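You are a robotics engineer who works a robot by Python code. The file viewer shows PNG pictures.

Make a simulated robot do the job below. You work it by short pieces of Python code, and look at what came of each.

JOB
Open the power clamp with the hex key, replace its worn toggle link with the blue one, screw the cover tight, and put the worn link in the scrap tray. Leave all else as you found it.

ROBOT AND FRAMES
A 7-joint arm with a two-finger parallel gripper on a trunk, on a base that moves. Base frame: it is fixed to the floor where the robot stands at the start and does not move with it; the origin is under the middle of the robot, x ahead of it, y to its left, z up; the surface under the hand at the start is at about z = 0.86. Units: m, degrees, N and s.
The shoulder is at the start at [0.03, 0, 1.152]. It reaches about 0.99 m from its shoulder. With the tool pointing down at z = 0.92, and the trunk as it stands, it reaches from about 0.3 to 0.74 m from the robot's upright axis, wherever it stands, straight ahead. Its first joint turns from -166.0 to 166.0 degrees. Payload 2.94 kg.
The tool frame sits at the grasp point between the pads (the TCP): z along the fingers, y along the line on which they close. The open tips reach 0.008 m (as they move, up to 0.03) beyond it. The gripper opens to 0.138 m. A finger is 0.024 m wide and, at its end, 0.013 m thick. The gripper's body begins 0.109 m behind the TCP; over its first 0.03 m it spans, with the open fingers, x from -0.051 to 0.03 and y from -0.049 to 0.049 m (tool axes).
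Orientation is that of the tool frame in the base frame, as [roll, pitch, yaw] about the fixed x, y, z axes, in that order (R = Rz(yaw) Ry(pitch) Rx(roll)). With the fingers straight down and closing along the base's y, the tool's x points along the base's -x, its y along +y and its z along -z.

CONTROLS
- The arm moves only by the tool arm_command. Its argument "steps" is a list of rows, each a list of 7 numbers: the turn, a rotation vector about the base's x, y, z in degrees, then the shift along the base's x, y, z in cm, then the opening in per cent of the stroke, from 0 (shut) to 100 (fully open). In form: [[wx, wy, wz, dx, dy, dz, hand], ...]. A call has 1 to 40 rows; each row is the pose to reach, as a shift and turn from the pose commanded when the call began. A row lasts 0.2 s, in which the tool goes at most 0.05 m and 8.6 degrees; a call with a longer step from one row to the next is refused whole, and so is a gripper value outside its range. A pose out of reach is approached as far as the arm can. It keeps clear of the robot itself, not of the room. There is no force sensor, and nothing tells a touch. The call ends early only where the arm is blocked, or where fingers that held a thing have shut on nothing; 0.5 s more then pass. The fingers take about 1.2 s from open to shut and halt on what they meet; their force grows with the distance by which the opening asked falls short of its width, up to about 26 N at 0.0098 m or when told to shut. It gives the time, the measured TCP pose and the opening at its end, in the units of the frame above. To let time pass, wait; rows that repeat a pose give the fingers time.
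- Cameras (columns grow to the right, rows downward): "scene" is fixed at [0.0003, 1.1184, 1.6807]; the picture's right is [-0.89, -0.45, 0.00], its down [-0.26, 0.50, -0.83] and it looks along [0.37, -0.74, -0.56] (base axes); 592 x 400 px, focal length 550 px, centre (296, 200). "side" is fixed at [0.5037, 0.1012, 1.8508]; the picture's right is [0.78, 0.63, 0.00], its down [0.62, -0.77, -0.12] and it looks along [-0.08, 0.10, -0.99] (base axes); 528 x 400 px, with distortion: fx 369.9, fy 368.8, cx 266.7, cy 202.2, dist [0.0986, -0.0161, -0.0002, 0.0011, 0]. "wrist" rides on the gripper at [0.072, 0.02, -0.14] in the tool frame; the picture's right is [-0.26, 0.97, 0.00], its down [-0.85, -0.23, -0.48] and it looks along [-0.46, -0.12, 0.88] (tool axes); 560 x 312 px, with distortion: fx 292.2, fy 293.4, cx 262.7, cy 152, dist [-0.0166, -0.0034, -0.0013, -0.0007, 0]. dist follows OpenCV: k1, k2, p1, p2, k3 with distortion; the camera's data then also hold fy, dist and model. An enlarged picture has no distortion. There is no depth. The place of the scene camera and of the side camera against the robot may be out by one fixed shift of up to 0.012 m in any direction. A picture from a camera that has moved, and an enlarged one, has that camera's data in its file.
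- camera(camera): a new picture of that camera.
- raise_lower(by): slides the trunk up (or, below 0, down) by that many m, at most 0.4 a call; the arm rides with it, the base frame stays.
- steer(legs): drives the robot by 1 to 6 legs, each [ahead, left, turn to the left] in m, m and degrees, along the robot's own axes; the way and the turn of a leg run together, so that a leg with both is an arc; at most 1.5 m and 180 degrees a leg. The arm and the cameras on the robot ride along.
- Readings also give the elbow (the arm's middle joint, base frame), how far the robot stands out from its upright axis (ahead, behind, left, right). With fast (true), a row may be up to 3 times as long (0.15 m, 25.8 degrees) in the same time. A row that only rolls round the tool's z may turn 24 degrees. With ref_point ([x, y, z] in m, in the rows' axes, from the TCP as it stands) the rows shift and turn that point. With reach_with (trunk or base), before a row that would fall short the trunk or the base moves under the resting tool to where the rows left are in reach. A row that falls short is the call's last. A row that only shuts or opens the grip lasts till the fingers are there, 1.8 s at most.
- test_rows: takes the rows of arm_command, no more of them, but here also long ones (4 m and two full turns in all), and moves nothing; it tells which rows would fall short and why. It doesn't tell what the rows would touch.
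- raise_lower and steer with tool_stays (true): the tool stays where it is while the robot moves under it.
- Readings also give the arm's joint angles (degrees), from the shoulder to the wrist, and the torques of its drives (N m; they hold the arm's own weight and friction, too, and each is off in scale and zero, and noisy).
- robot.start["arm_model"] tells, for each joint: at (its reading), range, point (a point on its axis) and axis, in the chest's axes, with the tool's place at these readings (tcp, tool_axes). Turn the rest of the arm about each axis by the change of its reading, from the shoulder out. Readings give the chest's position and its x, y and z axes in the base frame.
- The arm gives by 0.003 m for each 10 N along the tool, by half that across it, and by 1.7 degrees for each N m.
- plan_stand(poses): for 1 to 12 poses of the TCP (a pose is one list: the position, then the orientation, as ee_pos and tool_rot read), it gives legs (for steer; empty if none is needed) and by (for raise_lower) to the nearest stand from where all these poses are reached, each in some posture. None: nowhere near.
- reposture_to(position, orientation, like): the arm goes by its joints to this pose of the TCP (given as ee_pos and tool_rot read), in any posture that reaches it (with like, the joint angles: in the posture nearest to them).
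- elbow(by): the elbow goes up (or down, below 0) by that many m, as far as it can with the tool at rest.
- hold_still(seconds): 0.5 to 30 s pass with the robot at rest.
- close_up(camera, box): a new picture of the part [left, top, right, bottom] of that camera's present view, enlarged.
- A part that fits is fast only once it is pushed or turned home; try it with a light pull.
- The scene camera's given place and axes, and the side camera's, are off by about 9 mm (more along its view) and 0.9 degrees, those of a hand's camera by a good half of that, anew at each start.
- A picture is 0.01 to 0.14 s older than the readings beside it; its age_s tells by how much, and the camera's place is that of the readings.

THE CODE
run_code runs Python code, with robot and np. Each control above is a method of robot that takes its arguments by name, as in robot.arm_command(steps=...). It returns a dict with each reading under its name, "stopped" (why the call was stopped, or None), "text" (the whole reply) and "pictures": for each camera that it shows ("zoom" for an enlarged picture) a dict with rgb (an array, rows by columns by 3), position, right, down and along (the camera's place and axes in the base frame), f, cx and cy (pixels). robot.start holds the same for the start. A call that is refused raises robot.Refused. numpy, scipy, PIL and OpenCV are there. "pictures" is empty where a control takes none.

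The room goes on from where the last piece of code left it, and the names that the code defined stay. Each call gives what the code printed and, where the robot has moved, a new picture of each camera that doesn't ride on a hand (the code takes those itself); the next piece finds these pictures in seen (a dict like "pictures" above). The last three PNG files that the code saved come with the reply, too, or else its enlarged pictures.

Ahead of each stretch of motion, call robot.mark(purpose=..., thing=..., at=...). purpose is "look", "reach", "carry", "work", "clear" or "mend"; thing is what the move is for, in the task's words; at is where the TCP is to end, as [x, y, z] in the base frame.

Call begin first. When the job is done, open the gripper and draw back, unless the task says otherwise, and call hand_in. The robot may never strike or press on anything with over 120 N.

Request:
begin()

```text
The code runs in /workdir/runs/start0.
clock: 0.0
ee_pos: [0.3932, 0.2715, 1.032]
tool_rot: [-180.0, -0.1, -179.9]
opening: 0.1378
joint angles: [-27.2, 19.2, 11.5, 106.9, -4.6, 54.4, 40.7]
joint torques: [-0.74, -13.68, 0.77, -7.76, 0.0, 0.04, 0.14]
elbow: [0.1591, 0.0757, 1.4843]
trunk travel left (down, up): [-0.373, 0.081]
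robot x, y, heading: [-0.0011, 0.0005, -0.1]
stands out: [0.445, 0.283, 0.364, 0.283]
chest position: [0.0007, 0.0002, 1.1523]
chest axes: [[1.0, 0.0, 0.0], [0.0, 1.0, 0.0], [0.0, 0.0, 1.0]]
at 0 s; pictures: scene, side
```

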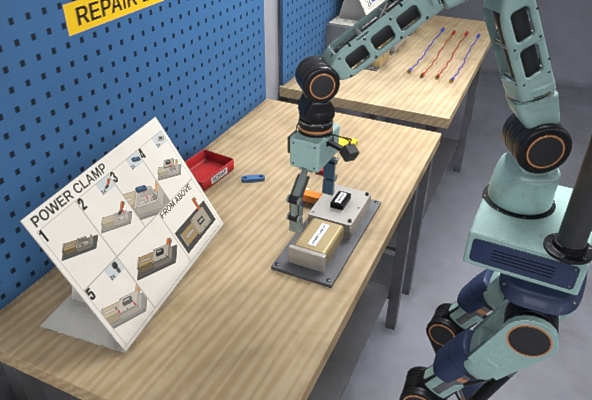

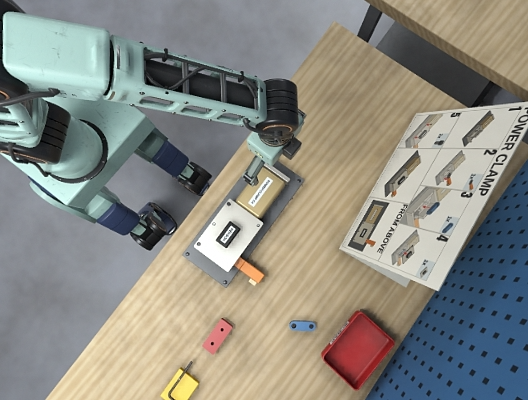

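```python
from PIL import Image
import os
print(robot.start.keys())
print(robot.start['arm_model'])
def save(p,name,scale=1):
    im=Image.fromarray(p['rgb'])
    if scale!=1: im=im.resize((int(im.width*scale),int(im.height*scale)),Image.LANCZOS)
    im.save(name)
def zoom(cam,box,name):
    r=robot.close_up(camera=cam,box=box)
    p=r['pictures']['zoom']; save(p,name); 
    return p
p=zoom('scene',[10,110,240,360],'a.png'); print(p['rgb'].shape,{k:v for k,v in p.items() if k!='rgb'})
p=zoom('side',[330,95,528,300],'b.png')
p=zoom('side',[170,150,320,300],'c.png')
```

```text
dict_keys(['stopped', 'text', 'clock', 'ee_pos', 'tool_rot', 'opening', 'joint angles', 'joint torques', 'elbow', 'trunk travel left (down, up)', 'robot x, y, heading', 'stands out', 'chest position', 'chest axes', 'pictures', 'arm_model'])
{'at': [-27.22, 19.2, 11.45, 106.88, -4.6, 54.36, 40.74], 'range': [[-164.0, 164.0], [-84.0, 118.0], [-147.0, 147.0], [2.0, 147.0], [-164.0, 164.0], [-115.0, 115.0], [-172.0, 172.0]], 'point': [[0.03, 0.0, -0.14], [0.03, 0.0, 0.0], [0.0616, 0.0163, 0.102], [0.1603, 0.0747, 0.3289], [0.2461, 0.145, 0.2914], [0.3927, 0.2712, 0.1527], [0.3927, 0.2712, 0.0827]], 'axis': [[0.0, 0.0, -1.0], [-0.4574, 0.8892, 0.0], [0.2925, 0.1505, 0.9444], [-0.6151, 0.7858, 0.0653], [0.6157, 0.5304, -0.5827], [-0.6526, 0.7577, 0.0001], [-0.0001, 0.0001, -1.0]], 'slides': [False, False, False, False, False, False, False], 'tcp': [0.3927, 0.2712, -0.1193], 'tool_axes': [[-1.0, 0.0, 0.0001], [0.0, 1.0, 0.0001], [-0.0001, 0.0001, -1.0]]}
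(400, 592, 3) {'position': array([3.0000e-04, 1.1184e+00, 1.6807e+00]), 'right': array([-0.8922, -0.4516,  0.    ]), 'down': array([-0.255 ,  0.5037, -0.8254]), 'along': array([ 0.3728, -0.7364, -0.5645]), 'f': 879.2, 'cx': 473.6, 'cy': 144.0, 'age_s': 0.032}
at 0 s; pictures: a.png, b.png, c.png
```

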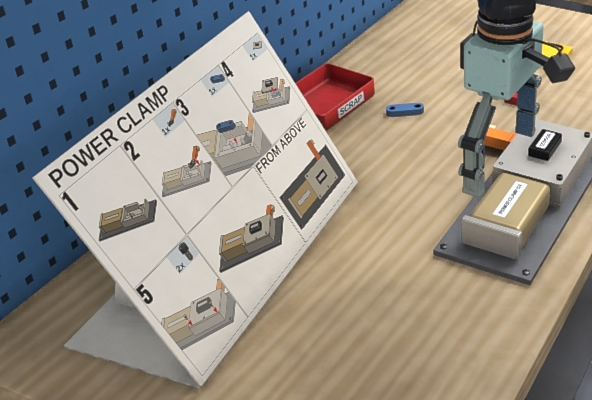

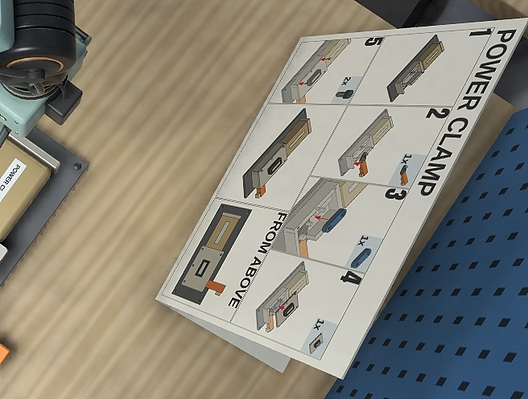

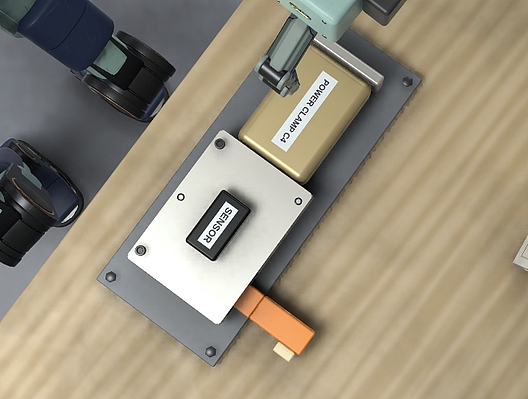

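```python
import cv2
def unwarp(p, quad, size):
    H=cv2.getPerspectiveTransform(np.float32(quad),np.float32([[0,0],[size[0],0],[size[0],size[1]],[0,size[1]]]))
    return cv2.warpPerspective(p['rgb'],H,size,flags=cv2.INTER_CUBIC)
ims=[]
for box in ([395,110,461,160],[440,105,506,155],[420,145,486,195],[395,180,461,230],[385,220,451,270],[365,150,431,200],[340,195,406,255]):
    p=robot.close_up(camera='side',box=box)['pictures']['zoom']
    ims.append(np.rot90(p['rgb'],1))
Image.fromarray(np.hstack(ims[:4])).save('a.png')
Image.fromarray(np.hstack(ims[4:])).save('b.png')
ims=[]
for box in ([50,215,110,275],[85,170,150,235],[115,150,180,225],[145,125,195,185],[90,255,160,335],[125,195,225,280]):
    p=robot.close_up(camera='scene',box=box)['pictures']['zoom']
    ims.append(p['rgb'])
Image.fromarray(np.vstack([np.hstack(ims[:3]),np.hstack(ims[3:])])).save('c.png')
```

```text
at 0 s; pictures: a.png, b.png, c.png
```

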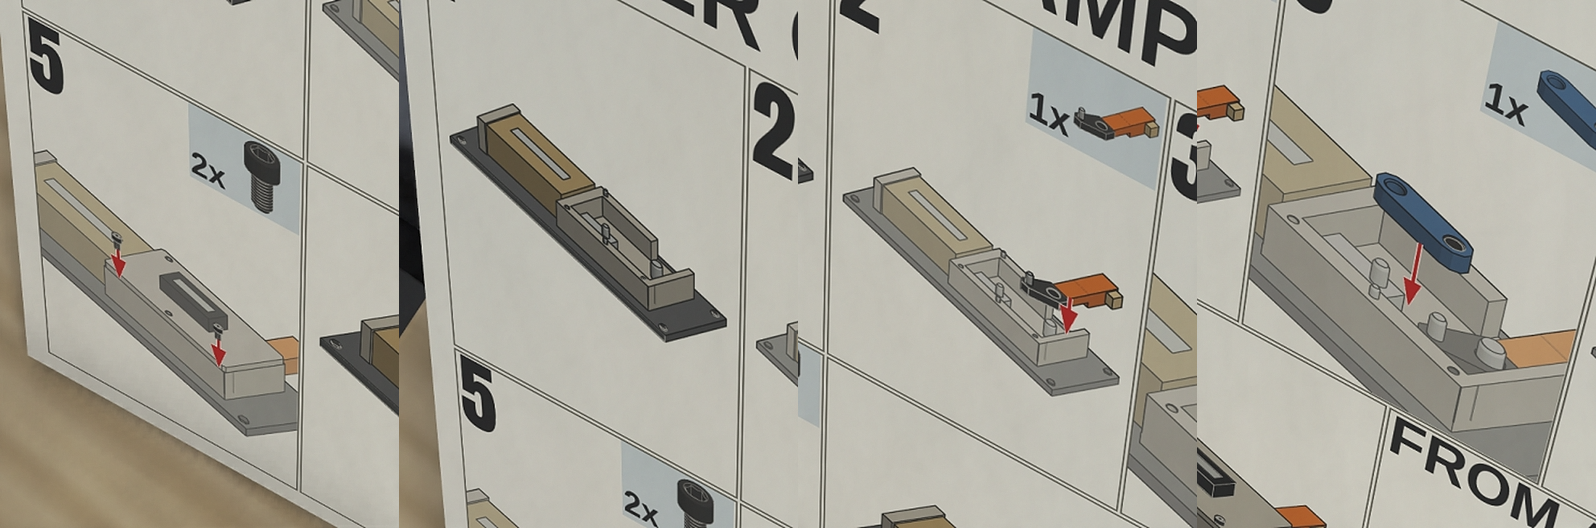

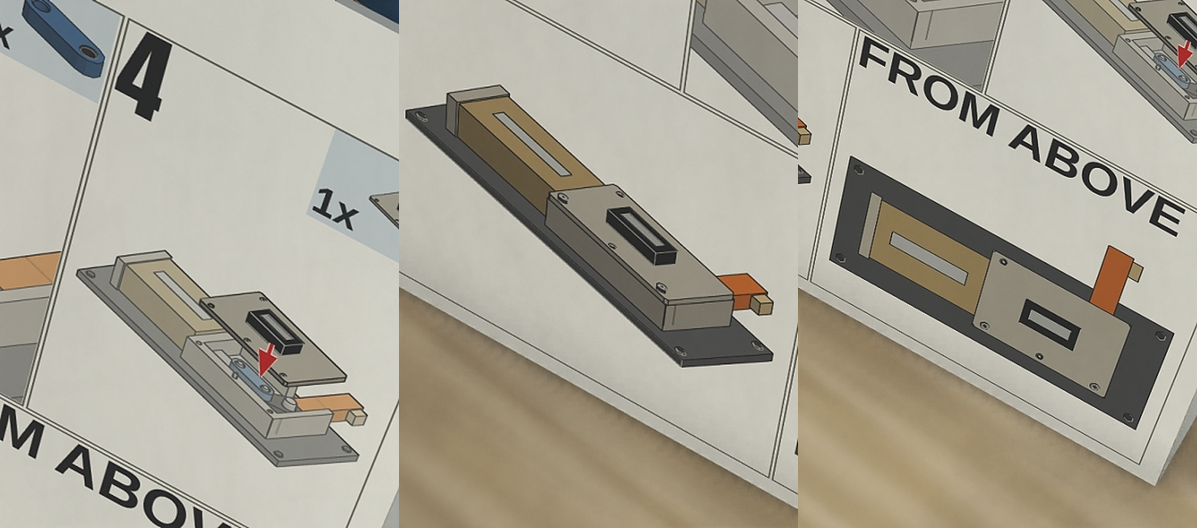

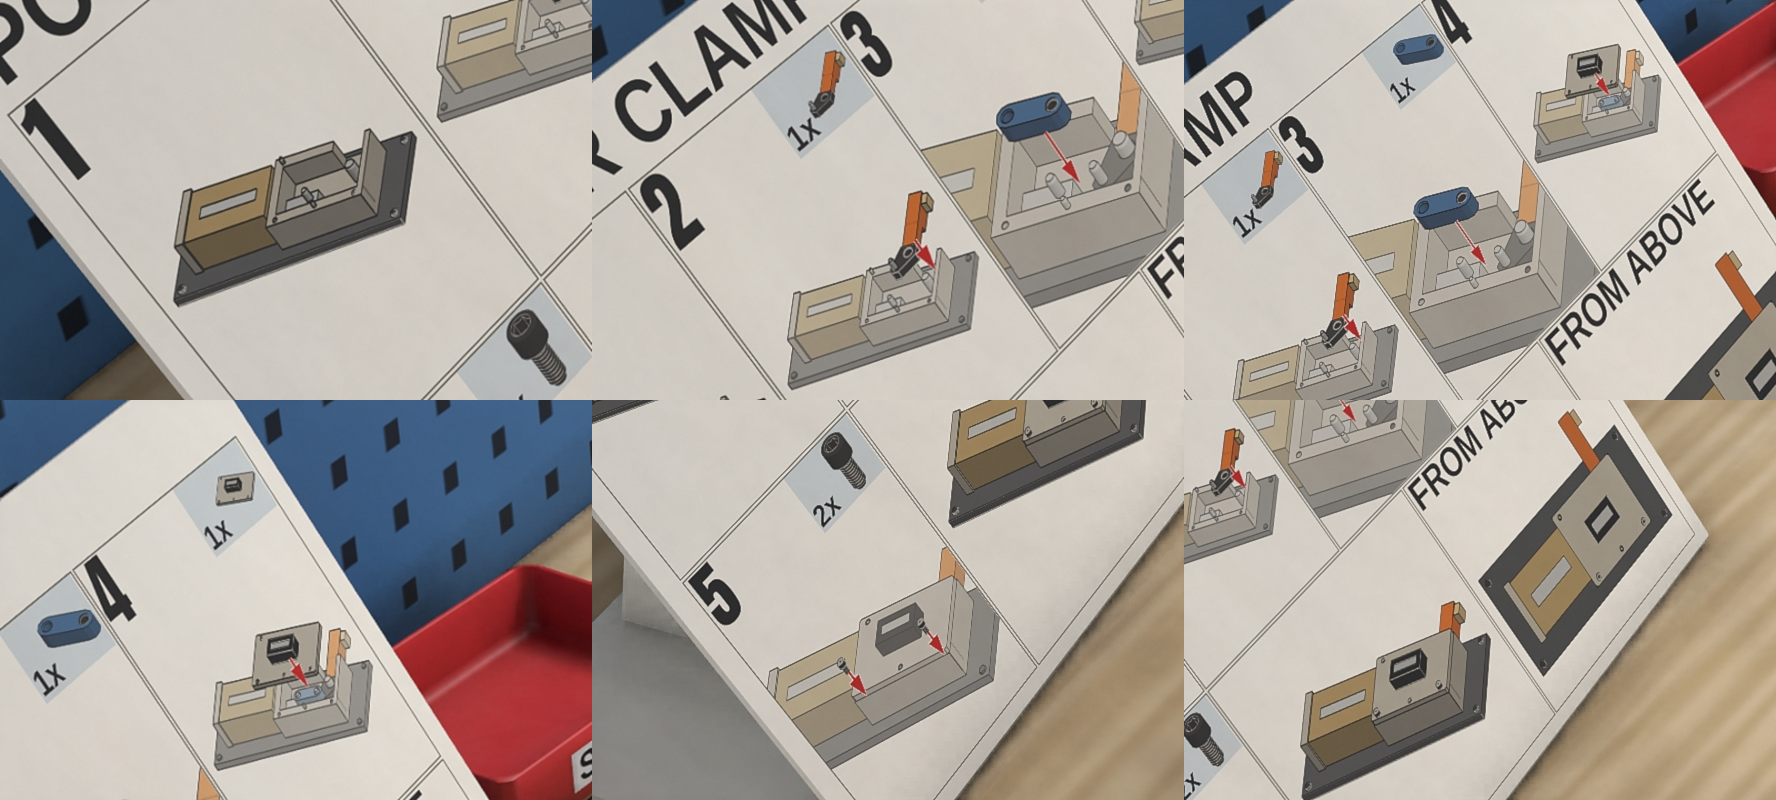

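```python
Z={}
def multi(cam,boxes,name,cols=2):
    ims=[];ps=[]
    for box in boxes:
        p=robot.close_up(camera=cam,box=box)['pictures']['zoom']; ps.append(p); ims.append(p['rgb'])
    while len(ims)%cols: ims.append(np.zeros_like(ims[0]))
    Image.fromarray(np.vstack([np.hstack(ims[i:i+cols]) for i in range(0,len(ims),cols)])).save(name)
    return ps
S1=multi('side',[[140,334,228,400],[175,300,263,366],[260,295,348,361],[180,190,290,275]],'a.png')
C1=multi('scene',[[310,115,400,175],[290,175,390,243],[215,150,315,218],[265,205,365,295]],'b.png')
w=robot.camera(camera='wrist')['pictures']['wrist']; save(w,'c.png',2); print({k:v for k,v in w.items() if k!='rgb'})
for p in S1+C1: print(p['rgb'].shape,p['f'],p['cx'],p['cy'])
```

```text
{'position': array([0.3211, 0.2902, 1.173 ]), 'right': array([0.2623, 0.965 , 0.0016]), 'down': array([ 0.8488, -0.2315,  0.4753]), 'along': array([ 0.459 , -0.1233, -0.8798]), 'f': 292.2, 'cx': 262.7, 'cy': 152.0, 'fy': 293.4, 'dist': array([-0.0166, -0.0034, -0.0013, -0.0007,  0.    ]), 'model': 'radial', 'age_s': 0.046}
(399, 528, 3) 2263.6 759.4 -788.1
(399, 528, 3) 2245.0 550.2 -584.5
(399, 528, 3) 2242.9 40.5 -554.5
(399, 528, 3) 1738.9 411.9 57.3
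(400, 592, 3) 3614.5 -92.1 561.8
(400, 592, 3) 3232.3 37.2 147.1
(400, 592, 3) 3232.3 478.4 294.1
(400, 592, 3) 2442.2 211.6 -22.2
at 0 s; pictures: a.png, b.png, c.png
```

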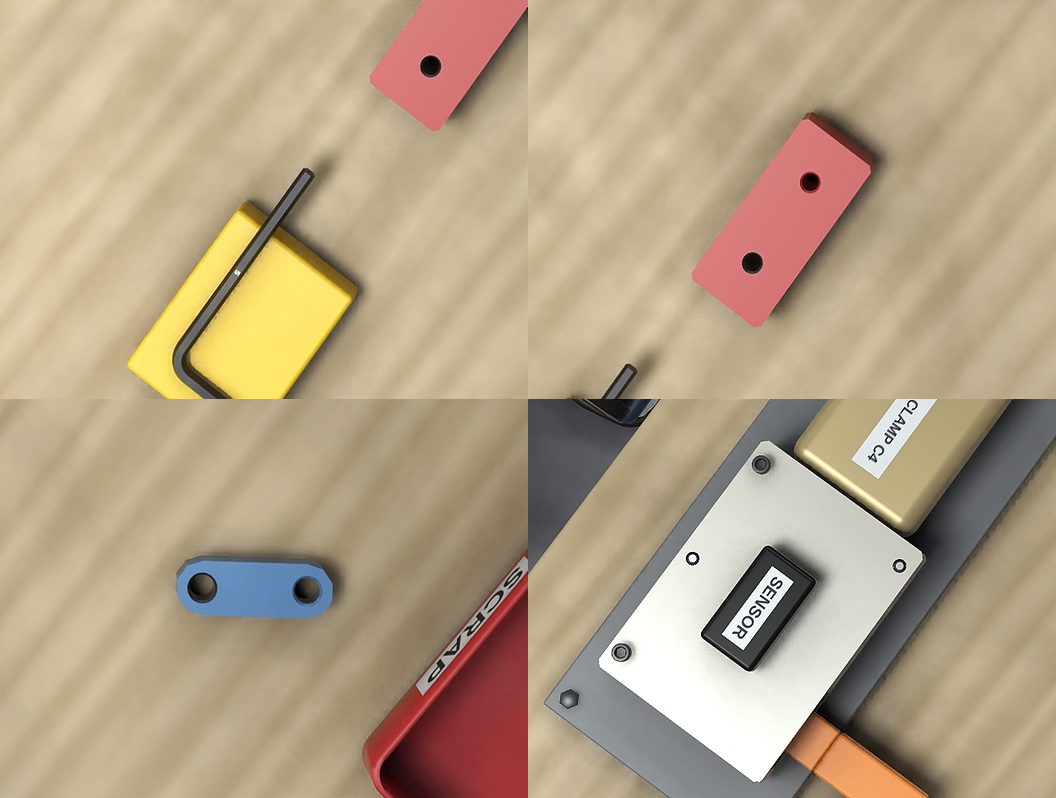

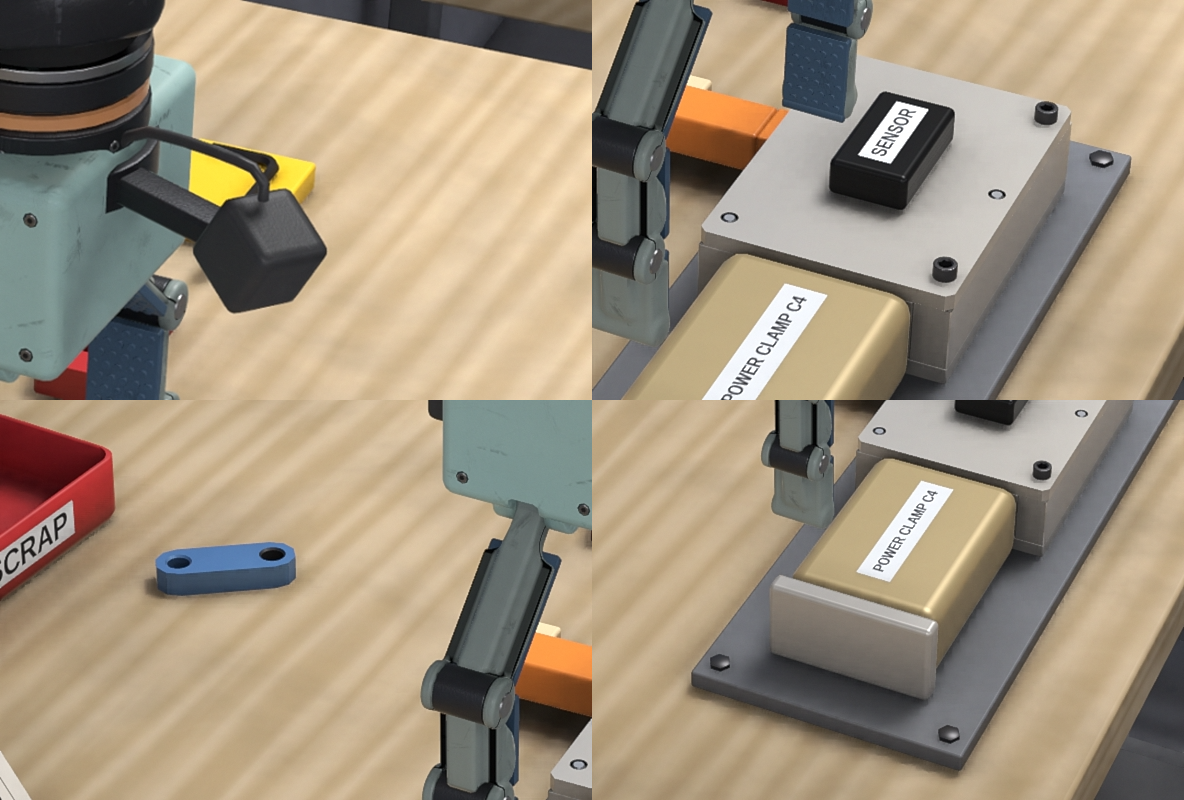

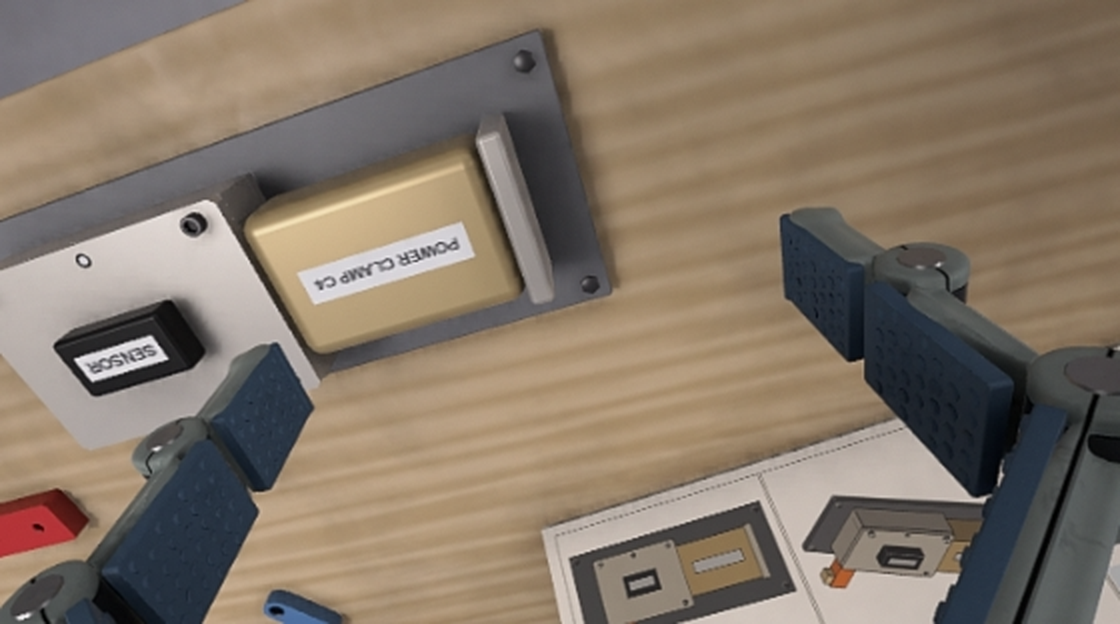

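```python
from scipy.spatial.transform import Rotation as Rot
np.set_printoptions(precision=4,suppress=True,linewidth=160)
def ray(p,u,v):
    fy=p.get('fy',p['f'])
    if 'dist' in p:
        K=np.array([[p['f'],0,p['cx']],[0,fy,p['cy']],[0,0,1]])
        x,y=cv2.undistortPoints(np.array([[[u,v]]],float),K,np.array(p['dist']))[0,0]
    else: x,y=(u-p['cx'])/p['f'],(v-p['cy'])/fy
    d=x*np.array(p['right'])+y*np.array(p['down'])+np.array(p['along'])
    return np.array(p['position']),d/np.linalg.norm(d)
def onz(p,u,v,z):
    o,d=ray(p,u,v); return o+d*(z-o[2])/d[2]
def tri(*rs):
    A=np.zeros((3,3));b=np.zeros(3)
    for o,d in rs:
        M=np.eye(3)-np.outer(d,d);A+=M;b+=M@o
    x=np.linalg.solve(A,b)
    return x,[round(1000*np.linalg.norm(np.cross(x-o,d)),2) for o,d in rs]
W0=w
print('screwA',tri(ray(S1[3],761-528,464-399),ray(C1[1],945-592,264),ray(w,193/2,225/2)))
print('screwB',tri(ray(S1[3],621-528,652-399),ray(C1[1],1046-592,107)))
print('dowel1',tri(ray(S1[3],692-528,558-399),ray(C1[1],996-592,194),ray(w,83/2,260/2)))
print('dowel2',tri(ray(S1[3],899-528,566-399),ray(C1[1],729-592,217)))
print('link h1',tri(ray(S1[2],202,588-399),ray(C1[2],272,554-400),ray(w,274/2,610/2)))
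print('link h2',tri(ray(S1[2],307,591-399),ray(C1[2],178,562-400)))
print('red hole', tri(ray(S1[1],810-528,182),ray(w,38/2,526/2)))
for z in (0.88,0.9):
    print(z,'key end',onz(S1[0],308,172,z),'bend',onz(S1[0],172,364,z),onz(S1[0],215,397,z))
    print(' yellow',onz(S1[0],243,205,z),onz(S1[0],354,295,z),onz(S1[0],128,365,z))
    print(' red',onz(S1[1],810-528,182,z),onz(S1[1],752-528,263,z))
sp=robot.start['pictures']['side']; cp=robot.start['pictures']['scene']
print('edge',onz(sp,47,398,.86),onz(sp,333,24,.86),onz(sp,200,200,.86))
print('tray',[onz(sp,*q,.885) for q in [(358,310),(396,343),(358,390),(321,355)]])
print('placard',[onz(sp,*q,.86) for q in [(340,250),(414,113),(408,287)]])
print('table corner',onz(cp,441,134,.86),onz(cp,268,100,.86))
```

```text
screwA (array([0.3632, 0.126 , 0.9169]), [np.float64(5.6), np.float64(9.07), np.float64(12.79)])
screwB (array([0.3632, 0.0029, 0.909 ]), [np.float64(0.51), np.float64(0.51)])
dowel1 (array([0.3655, 0.0641, 0.9132]), [np.float64(4.87), np.float64(10.39), np.float64(13.38)])
dowel2 (array([0.4515, 0.1331, 0.9052]), [np.float64(1.41), np.float64(1.41)])
link h1 (array([ 0.6788, -0.0068,  0.8775]), [np.float64(1.28), np.float64(10.28), np.float64(10.55)])
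link h2 (array([0.7162, 0.0188, 0.8646]), [np.float64(0.83), np.float64(0.83)])
red hole (array([ 0.5438, -0.1214,  0.8953]), [np.float64(2.33), np.float64(2.33)])
0.88 key end [ 0.5318 -0.2301  0.88  ] bend [ 0.5369 -0.3217  0.88  ] [ 0.5587 -0.3205  0.88  ]
 yellow [ 0.5194 -0.2566  0.88  ] [ 0.5774 -0.255   0.88  ] [ 0.5232 -0.3332  0.88  ]
 red [ 0.5425 -0.1263  0.88  ] [ 0.5444 -0.1665  0.88  ]
0.9 key end [ 0.5313 -0.2232  0.9   ] bend [ 0.5362 -0.313   0.9   ] [ 0.5576 -0.3118  0.9   ]
 yellow [ 0.5191 -0.2492  0.9   ] [ 0.5759 -0.2477  0.9   ] [ 0.5228 -0.3243  0.9   ]
 red [ 0.5417 -0.1216  0.9   ] [ 0.5436 -0.161   0.9   ]
edge [ 0.3109 -0.5085  0.86  ] [0.2556 0.7069 0.86  ] [0.2825 0.0899 0.86  ]
tray [array([0.7774, 0.1252, 0.885 ]), array([0.8942, 0.121 , 0.885 ]), array([ 0.8858, -0.0242,  0.885 ]), array([ 0.7701, -0.0178,  0.885 ])]
placard [array([0.6573, 0.2191, 0.86  ]), array([0.5857, 0.6402, 0.86  ]), array([0.8485, 0.2529, 0.86  ])]
table corner [ 0.2966 -0.4971  0.86  ] [ 0.9208 -0.4764  0.86  ]
at 0 s; pictures: none, as the robot has not moved
```

```python
import time,datetime,pickle
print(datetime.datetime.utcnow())
SZ={'wrist':(560,312),'side':(528,400),'scene':(592,400)}
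F0={'wrist':292.2,'side':369.9,'scene':550.}
C0={'wrist':(262.7,152.),'side':(266.7,202.2),'scene':(296.,200.)}
def mosaic(cam,k=4,region=None):
    W,H=SZ[cam]; bw,bh=W/k,H/k
    x0,y0,x1,y1=region or (0,0,W,H)
    nx=max(1,int(np.ceil((x1-x0-bw)/(bw*0.9)))+1); ny=max(1,int(np.ceil((y1-y0-bh)/(bh*0.9)))+1)
    f=F0[cam]*k; cx=(C0[cam][0]-x0)*k; cy=(C0[cam][1]-y0)*k
    ow,oh=int((x1-x0)*k),int((y1-y0)*k)
    acc=np.zeros((oh,ow,3));wt=np.zeros((oh,ow))
    for l in np.linspace(x0,max(x0,x1-bw),nx):
        for t in np.linspace(y0,max(y0,y1-bh),ny):
            p=robot.close_up(camera=cam,box=[int(round(l)),int(round(t)),int(round(l+bw)),int(round(t+bh))])['pictures']['zoom']
            s=f/p['f']; M=np.array([[s,0,cx-s*p['cx']],[0,s,cy-s*p['cy']]])
            h,w_=p['rgb'].shape[:2]
            m=np.outer(np.minimum(np.arange(h)+1,h-np.arange(h)),np.minimum(np.arange(w_)+1,w_-np.arange(w_))).astype(np.float32)
            mm=cv2.warpAffine(m,M,(ow,oh)); im=cv2.warpAffine(p['rgb'].astype(np.float32),M,(ow,oh),flags=cv2.INTER_CUBIC,borderMode=cv2.BORDER_REPLICATE)
            acc+=im*mm[...,None];wt+=mm
    q={k_:p[k_] for k_ in('position','right','down','along')}
    q.update(rgb=np.clip(acc/np.maximum(wt,1e-6)[...,None],0,255).astype(np.uint8),f=f,cx=cx,cy=cy,cam=cam)
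    return q
t=time.time(); M0=mosaic('wrist',4); print(time.time()-t); save(M0,'a.png')
r=robot.camera(camera='wrist'); print(r['text']); print({k:v for k,v in r.items() if k not in('pictures','text')})
try:
    p=robot.close_up(camera='wrist',box=[200,-20,293,32])['pictures']['zoom']; print(p['f'],p['cx'],p['cy'])
except Exception as e: print(e)
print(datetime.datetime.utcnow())
```

```text
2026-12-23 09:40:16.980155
16.684468746185303
taken
{'stopped': None, 'taken': ''}
-20 is not a number from 0 to 312
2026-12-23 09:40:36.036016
at 0 s; pictures: none, as the robot has not moved
```

View /workdir/runs/start0/a.png

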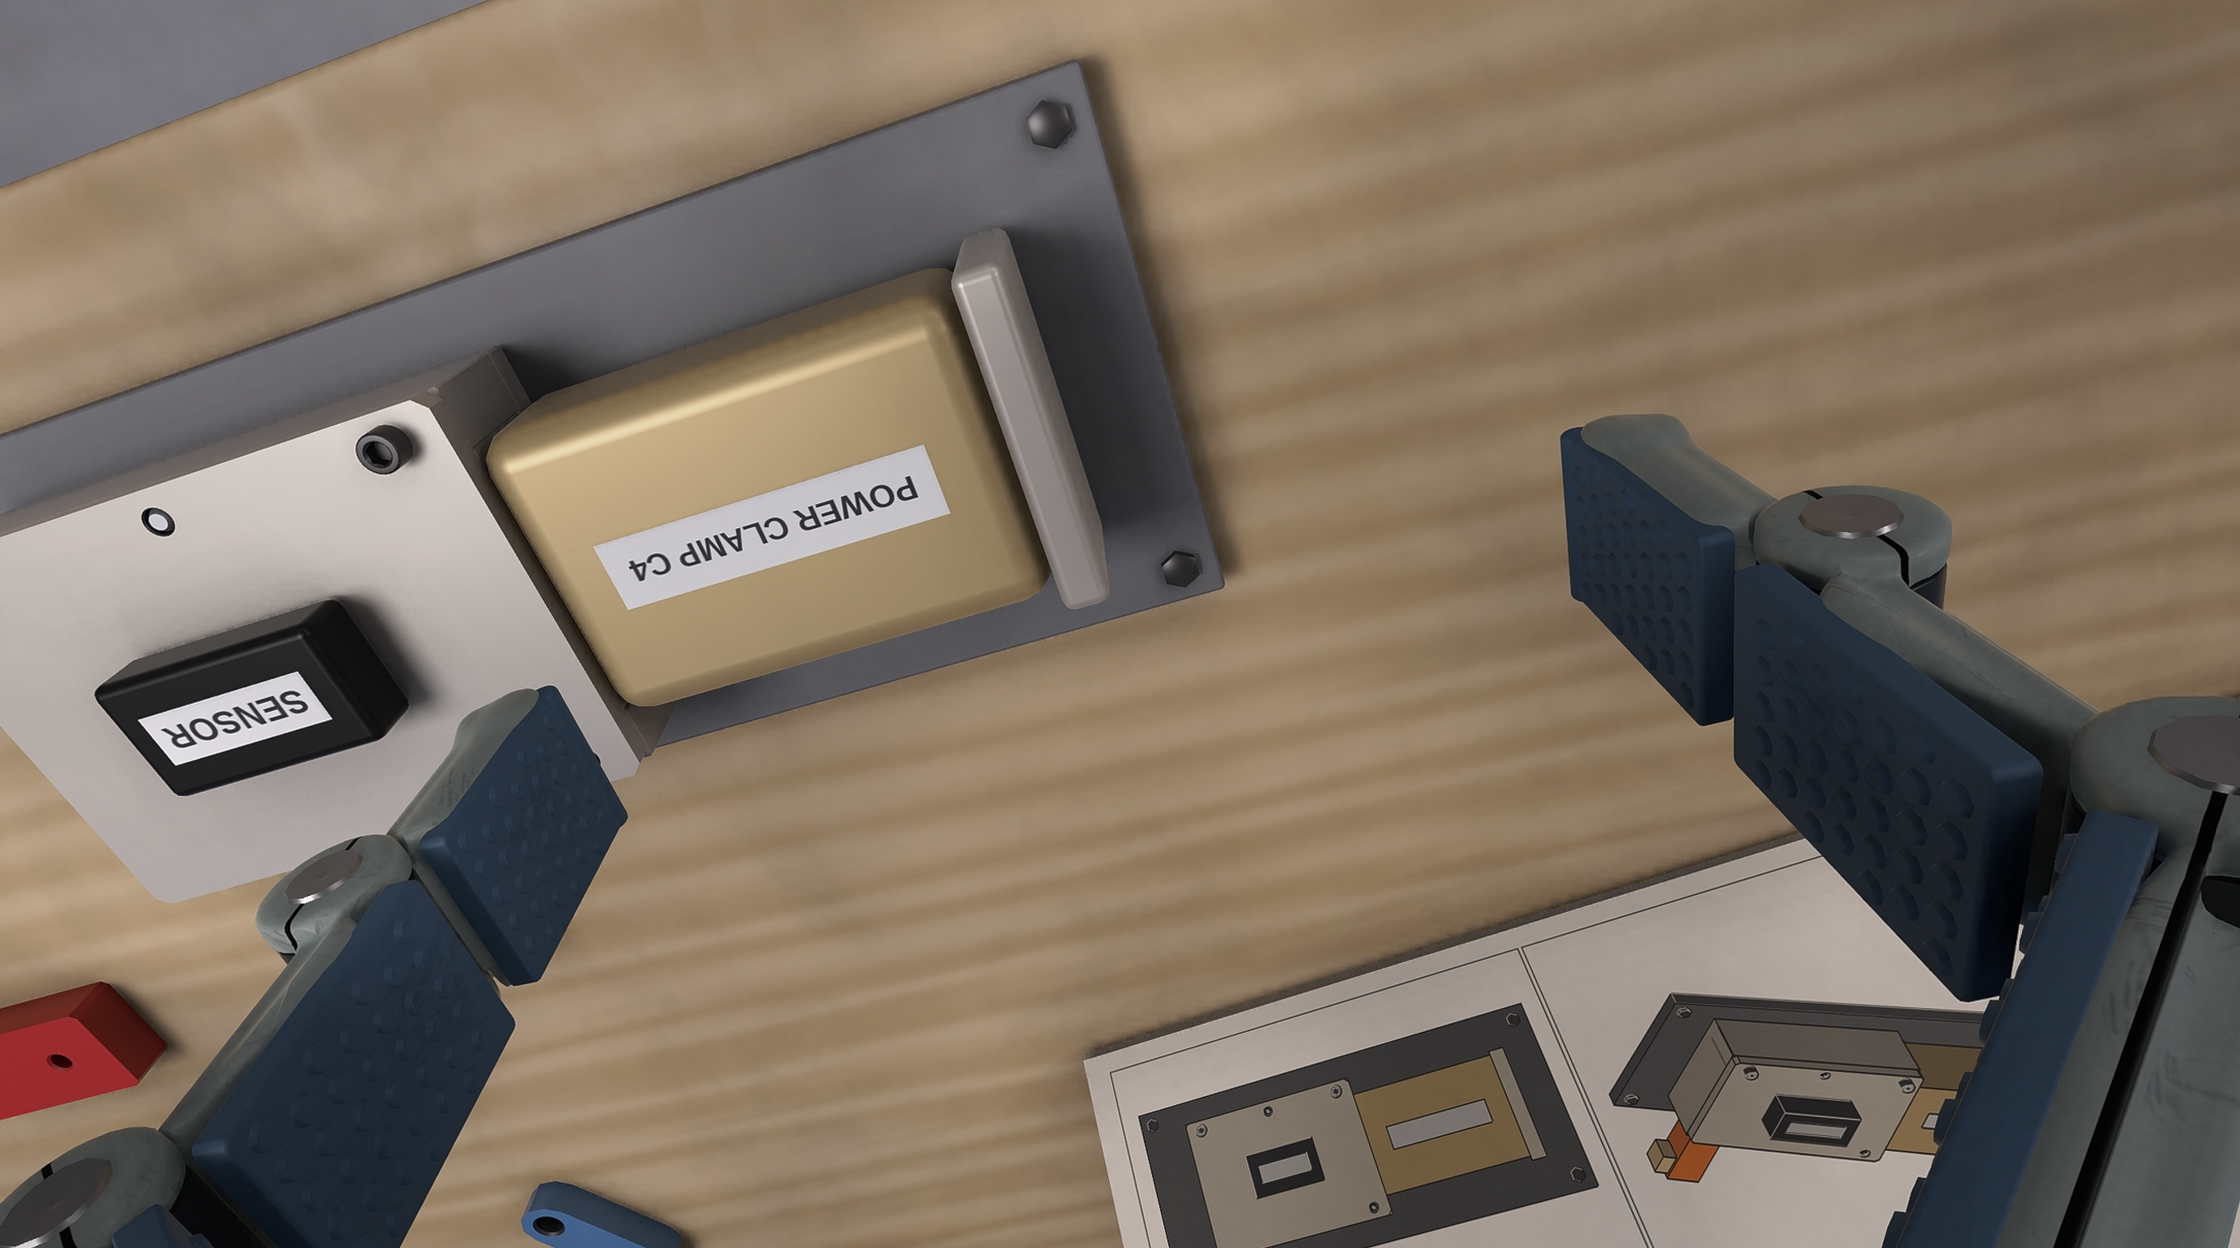

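```python
SIDE0=mosaic('side',6,(140,150,400,400)); SCENE0=mosaic('scene',6,(180,120,400,295))
AM=robot.start['arm_model']
AX=np.array(AM['axis']);AX/=np.linalg.norm(AX,axis=1)[:,None];PT=np.array(AM['point']);Q0=np.array(AM['at']);RNG=np.array(AM['range'])
def fk(q,chest=np.array([0.0007,0.0002,1.1523]),pts=False):
    R=np.eye(3);t=np.zeros(3);P=[];A=[]
    for i in range(7):
        P.append(R@PT[i]+t+chest);A.append(R@AX[i])
        Ri=Rot.from_rotvec(AX[i]*np.radians(q[i]-Q0[i])).as_matrix()
        t=t+R@(PT[i]-Ri@PT[i]);R=R@Ri
    p=R@np.array(AM['tcp'])+t+chest; Rt=R@np.array(AM['tool_axes']).T
    return (p,Rt,np.array(P),np.array(A)) if pts else (p,Rt)
def Rz(a): return Rot.from_euler('z',a,degrees=True).as_matrix()
def Rv(v,a): v=np.array(v,float); return Rot.from_rotvec(v/np.linalg.norm(v)*np.radians(a)).as_matrix()
RD=np.diag([-1.,1,-1])
def rpy(r): return Rot.from_euler('xyz',r,degrees=True).as_matrix()
def camR(p): return Rot.from_matrix(np.array([p['right'],p['down'],p['along']]).T).as_matrix()
Rt0=rpy(robot.start['tool_rot']);p0=np.array(robot.start['ee_pos'])
print(robot.start['tool_rot'],p0)
print(Rt0.T@(M0['position']-p0)); print((Rt0.T@camR(M0)).T)
def proj(p,X):
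    c=(np.array(X)-p['position'])@camR(p); return np.stack([p['cx']+p['f']*c[...,0]/c[...,2],p['cy']+p['f']*c[...,1]/c[...,2]],-1)
for y in(-.069,.069):
    for x in(.012,-.012): print(x,y,proj(M0,p0+Rt0@[x,y,.008]))
CMD={'p':np.array([0.3932,0.2714,1.0326]),'R':RD.copy(),'g':100.}
def row(p,R,g): return [*np.degrees(Rot.from_matrix(R@CMD['R'].T).as_rotvec()),*((np.array(p)-CMD['p'])*100),g]
Rpick=Rz(3)@Rv([0,1,0],-30)@Rz(90)@RD; print(Rpick)
Ruse=lambda e: Rz(e+90)@Rv([0,1,0],60)@Rz(90)@RD
print(Ruse(0))
def ev(e): return np.array([np.cos(np.radians(e)),np.sin(np.radians(e)),0])
rows=[row([.53,-.235,.9],Rpick,20),row([.5,-.15,1.0],Ruse(-50),20)]+[row(np.array([.363,.003,.955])-.075*ev(e),Ruse(e),20) for e in range(-60,61,20)]
print(robot.test_rows(steps=[list(map(float,r)) for r in rows])['text'])
rows=[row([.53,-.235,.9],Rpick,20),row([.5,-.15,1.0],Ruse(-140),20)]+[row(np.array([.363,.003,.955])-.075*ev(e),Ruse(e),20) for e in range(-140,-261,-20)]
print(robot.test_rows(steps=[list(map(float,r)) for r in rows])['text'])
```

```text
[-180.0, -0.1, -179.9] [0.3932 0.2715 1.032 ]
[ 0.0723  0.0188 -0.1409]
[[-0.264   0.9645 -0.0021]
 [-0.8476 -0.233  -0.4768]
 [-0.4603 -0.1241  0.879 ]]
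0.012 -0.069 [574.4223 612.1589]
-0.012 -0.069 [644.5751 743.5702]
0.012 0.069 [1541.6969  366.0422]
-0.012 0.069 [1553.8183  527.8596]
[[ 0.0523 -0.8648  0.4993]
 [-0.9986 -0.0453  0.0262]
 [-0.     -0.5    -0.866 ]]
[[ 1.    -0.    -0.   ]
 [-0.    -0.5   -0.866]
 [ 0.     0.866 -0.5  ]]
would fall short: row 7, 8, 9 (row 7: joint 4 at its end (1 is at the shoulder); short by 0.012 m and 159.0 degrees; the last pose is in reach with the trunk moved by -0.35 m; with reach_with the robot looks for a place from which the rows are in reach)
would fall short: row 2, 8, 9 (row 2: joint 6 at its end (1 is at the shoulder); short by 0.014 m and 11.0 degrees; the last pose is in reach with the trunk moved by -0.3 m; with reach_with the robot looks for a place from which the rows are in reach)
at 0 s; pictures: scene, side, 079_zoom.png, 080_zoom.png, 081_zoom.png
```

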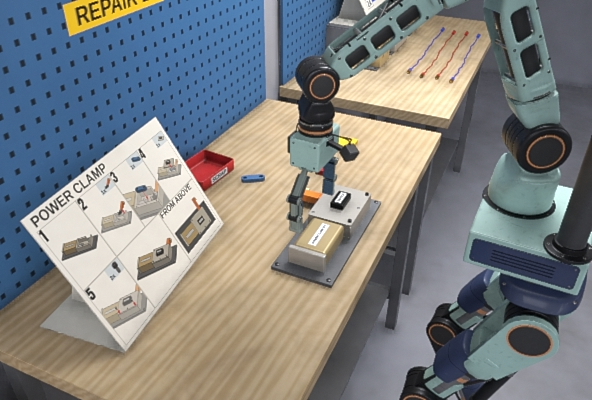

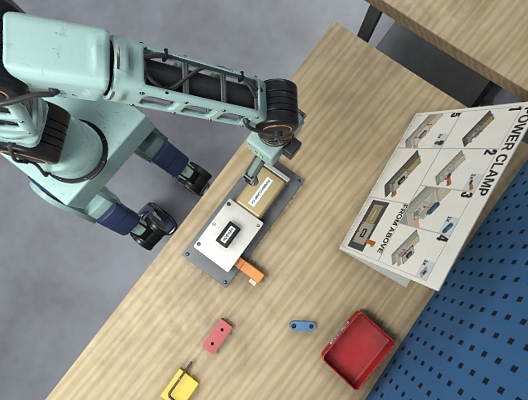

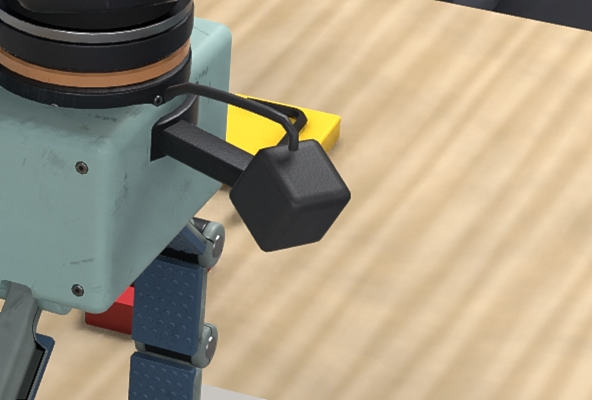

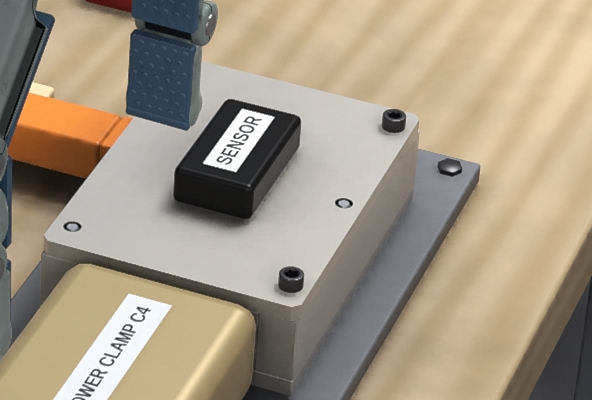

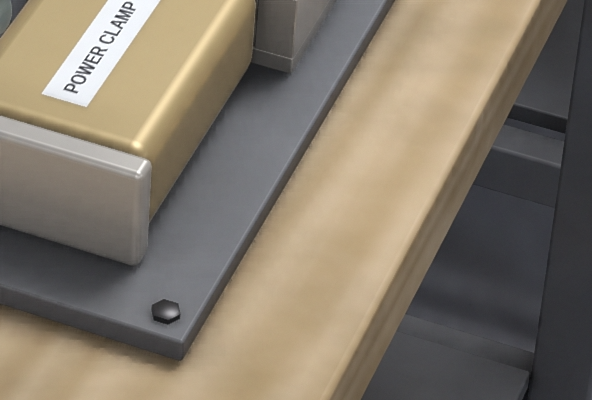

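```python
from scipy.spatial.transform import Slerp
LAST={'r':robot.start}; VIEWS=[]
def ang(Ra,Rb): return np.degrees(Rot.from_matrix(Ra@Rb.T).magnitude())
def report(r):
    p=np.array(r['ee_pos']);R=rpy(r['tool_rot'])
    print('t',r['clock'],'pos',p,'err mm',np.round((p-CMD['p'])*1000,2),'rot err',np.round(np.degrees(Rot.from_matrix(R@CMD['R'].T).as_rotvec()),2),'open',r['opening'],'stopped',r['stopped'])
    print('   q',r['joint angles'],'tau',r['joint torques'],'chest',r['chest position'])
def send(poses,quiet=False,**kw):
    for i in range(0,len(poses),40):
        ch=poses[i:i+40]
        r=robot.arm_command(steps=[[float(x) for x in row(*c)] for c in ch],**kw)
        CMD['p'],CMD['R'],CMD['g']=np.array(ch[-1][0],float),ch[-1][1].copy(),float(ch[-1][2]); LAST['r']=r
        if r['stopped']: print('STOPPED',r['text']); break
    if not quiet: report(r)
    return r
def path(wps,v=0.035,w=7.,start=None):
    p,R,g=start or (CMD['p'],CMD['R'],CMD['g']); out=[]
    for wp in wps:
        p2=p if wp[0] is None else np.array(wp[0],float); R2=R if wp[1] is None else wp[1]; g2=g if wp[2] is None else wp[2]
        vv=wp[3] if len(wp)>3 else v
        n=max(1,int(np.ceil(max(np.linalg.norm(p2-p)/vv,ang(R2,R)/w)-1e-6)))
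        rv=Rot.from_matrix(R2@R.T).as_rotvec()
        for k in range(1,n+1):
            s=k/n; out.append((p+(p2-p)*s,Rot.from_rotvec(rv*s).as_matrix()@R,g+(g2-g)*s))
        p,R,g=p2,R2,g2
    return out
def go(*wps,v=0.035,w=7.,**kw): return send(path(wps,v,w),**kw)
def mark(purpose,thing,at): robot.mark(purpose=purpose,thing=thing,at=[float(x) for x in at])
def snap(k=4,region=None):
    m=mosaic('wrist',k,region); m['cmd']=(CMD['p'].copy(),CMD['R'].copy()); m['read']={k_:v for k_,v in LAST['r'].items() if k_ not in('pictures','text','arm_model')}
    VIEWS.append(m); i=len(VIEWS)-1; Image.fromarray(m['rgb']).save(f'v{i}.jpg',quality=93); print('view',i); return m
M0['cmd']=(CMD['p'].copy(),CMD['R'].copy()); M0['read']={k_:v for k_,v in robot.start.items() if k_ not in('pictures','text','arm_model')}; VIEWS.append(M0)
def small(m,name='a.png',w=1120): save(m,name,w/m['rgb'].shape[1])
mark('reach','hex key',[0.53,-0.235,0.89])
r=go(([0.395,0.05,1.02],Rz(30)@RD,80)); print(r['text'])
m=snap(); small(m)
```

```text
t 1.9 pos [0.3941 0.0486 1.0208] err mm [-0.9 -1.4  0.8] rot err [ 0.5  -0.06  0.1 ] open 0.1103 stopped None
   q [-1.4, 8.3, 6.4, 124.0, -0.6, 47.6, -22.1] tau [-1.04, -10.38, 0.01, -6.82, -0.07, 0.07, 0.17] chest [0.0007, 0.0003, 1.1524]
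clock: 1.9
ee_pos: [0.3941, 0.0486, 1.0208]
tool_rot: [179.6, 0.3, -149.9]
opening: 0.1103
joint angles: [-1.4, 8.3, 6.4, 124.0, -0.6, 47.6, -22.1]
joint torques: [-1.04, -10.38, 0.01, -6.82, -0.07, 0.07, 0.17]
elbow: [0.1154, 0.0036, 1.5034]
joints allow a turn about the tool's z of: [200.0, -160.0]
trunk travel left (down, up): [-0.373, 0.081]
robot x, y, heading: [-0.0011, 0.0005, -0.1]
stands out: [0.447, 0.283, 0.283, 0.283]
chest position: [0.0007, 0.0003, 1.1524]
chest axes: [[1.0, 0.0, 0.0], [0.0, 1.0, -0.0002], [0.0, 0.0002, 1.0]]
view 1
at 2 s; pictures: scene, side, a.png
```

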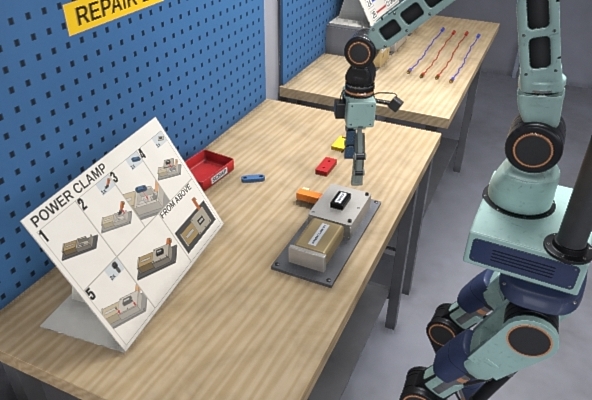

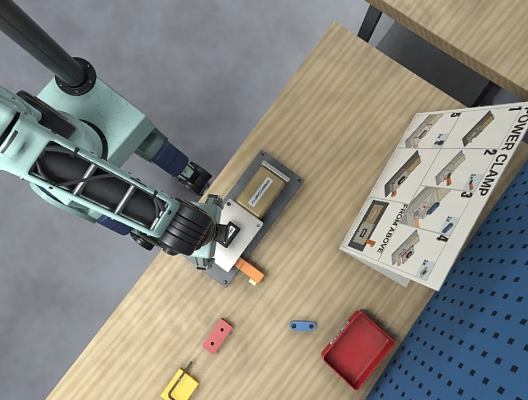

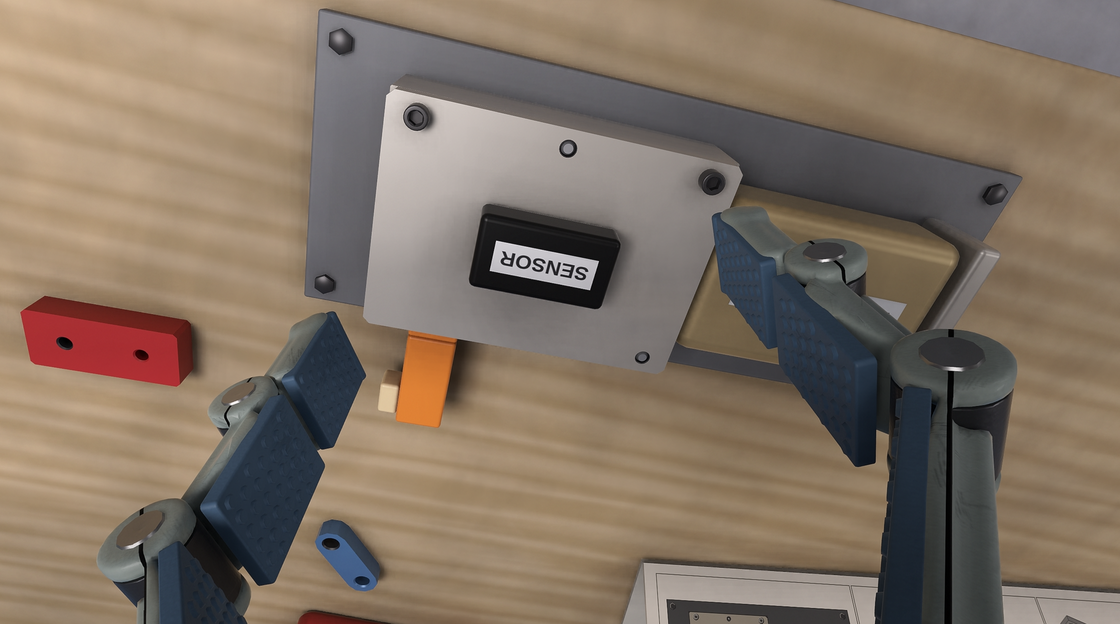

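```python
SIDE1=mosaic('side',6,(150,145,310,290)); SCENE1=mosaic('scene',6,(270,85,410,295))
r=go(([0.465,-0.21,0.985],Rv([0,1,0],-18)@Rz(68)@RD,50))
m=snap(); 
SCENE2=mosaic('scene',6,(290,50,410,180)); SIDE2=mosaic('side',6,(110,290,250,400))
small(m); small(SCENE2,'b.png',720); small(SIDE2,'c.png',840)
```

```text
t 4.0 pos [ 0.4661 -0.2094  0.9851] err mm [1.1 0.6 0.1] rot err [0.14 0.23 0.35] open 0.0683 stopped None
   q [37.8, 19.4, 8.1, 118.6, 13.8, 27.7, -110.1] tau [-0.88, -13.39, 0.05, -7.24, 0.07, -0.5, 0.16] chest [0.0008, 0.0005, 1.1523]
view 2
at 4 s; pictures: scene, side, a.png, b.png, c.png
```

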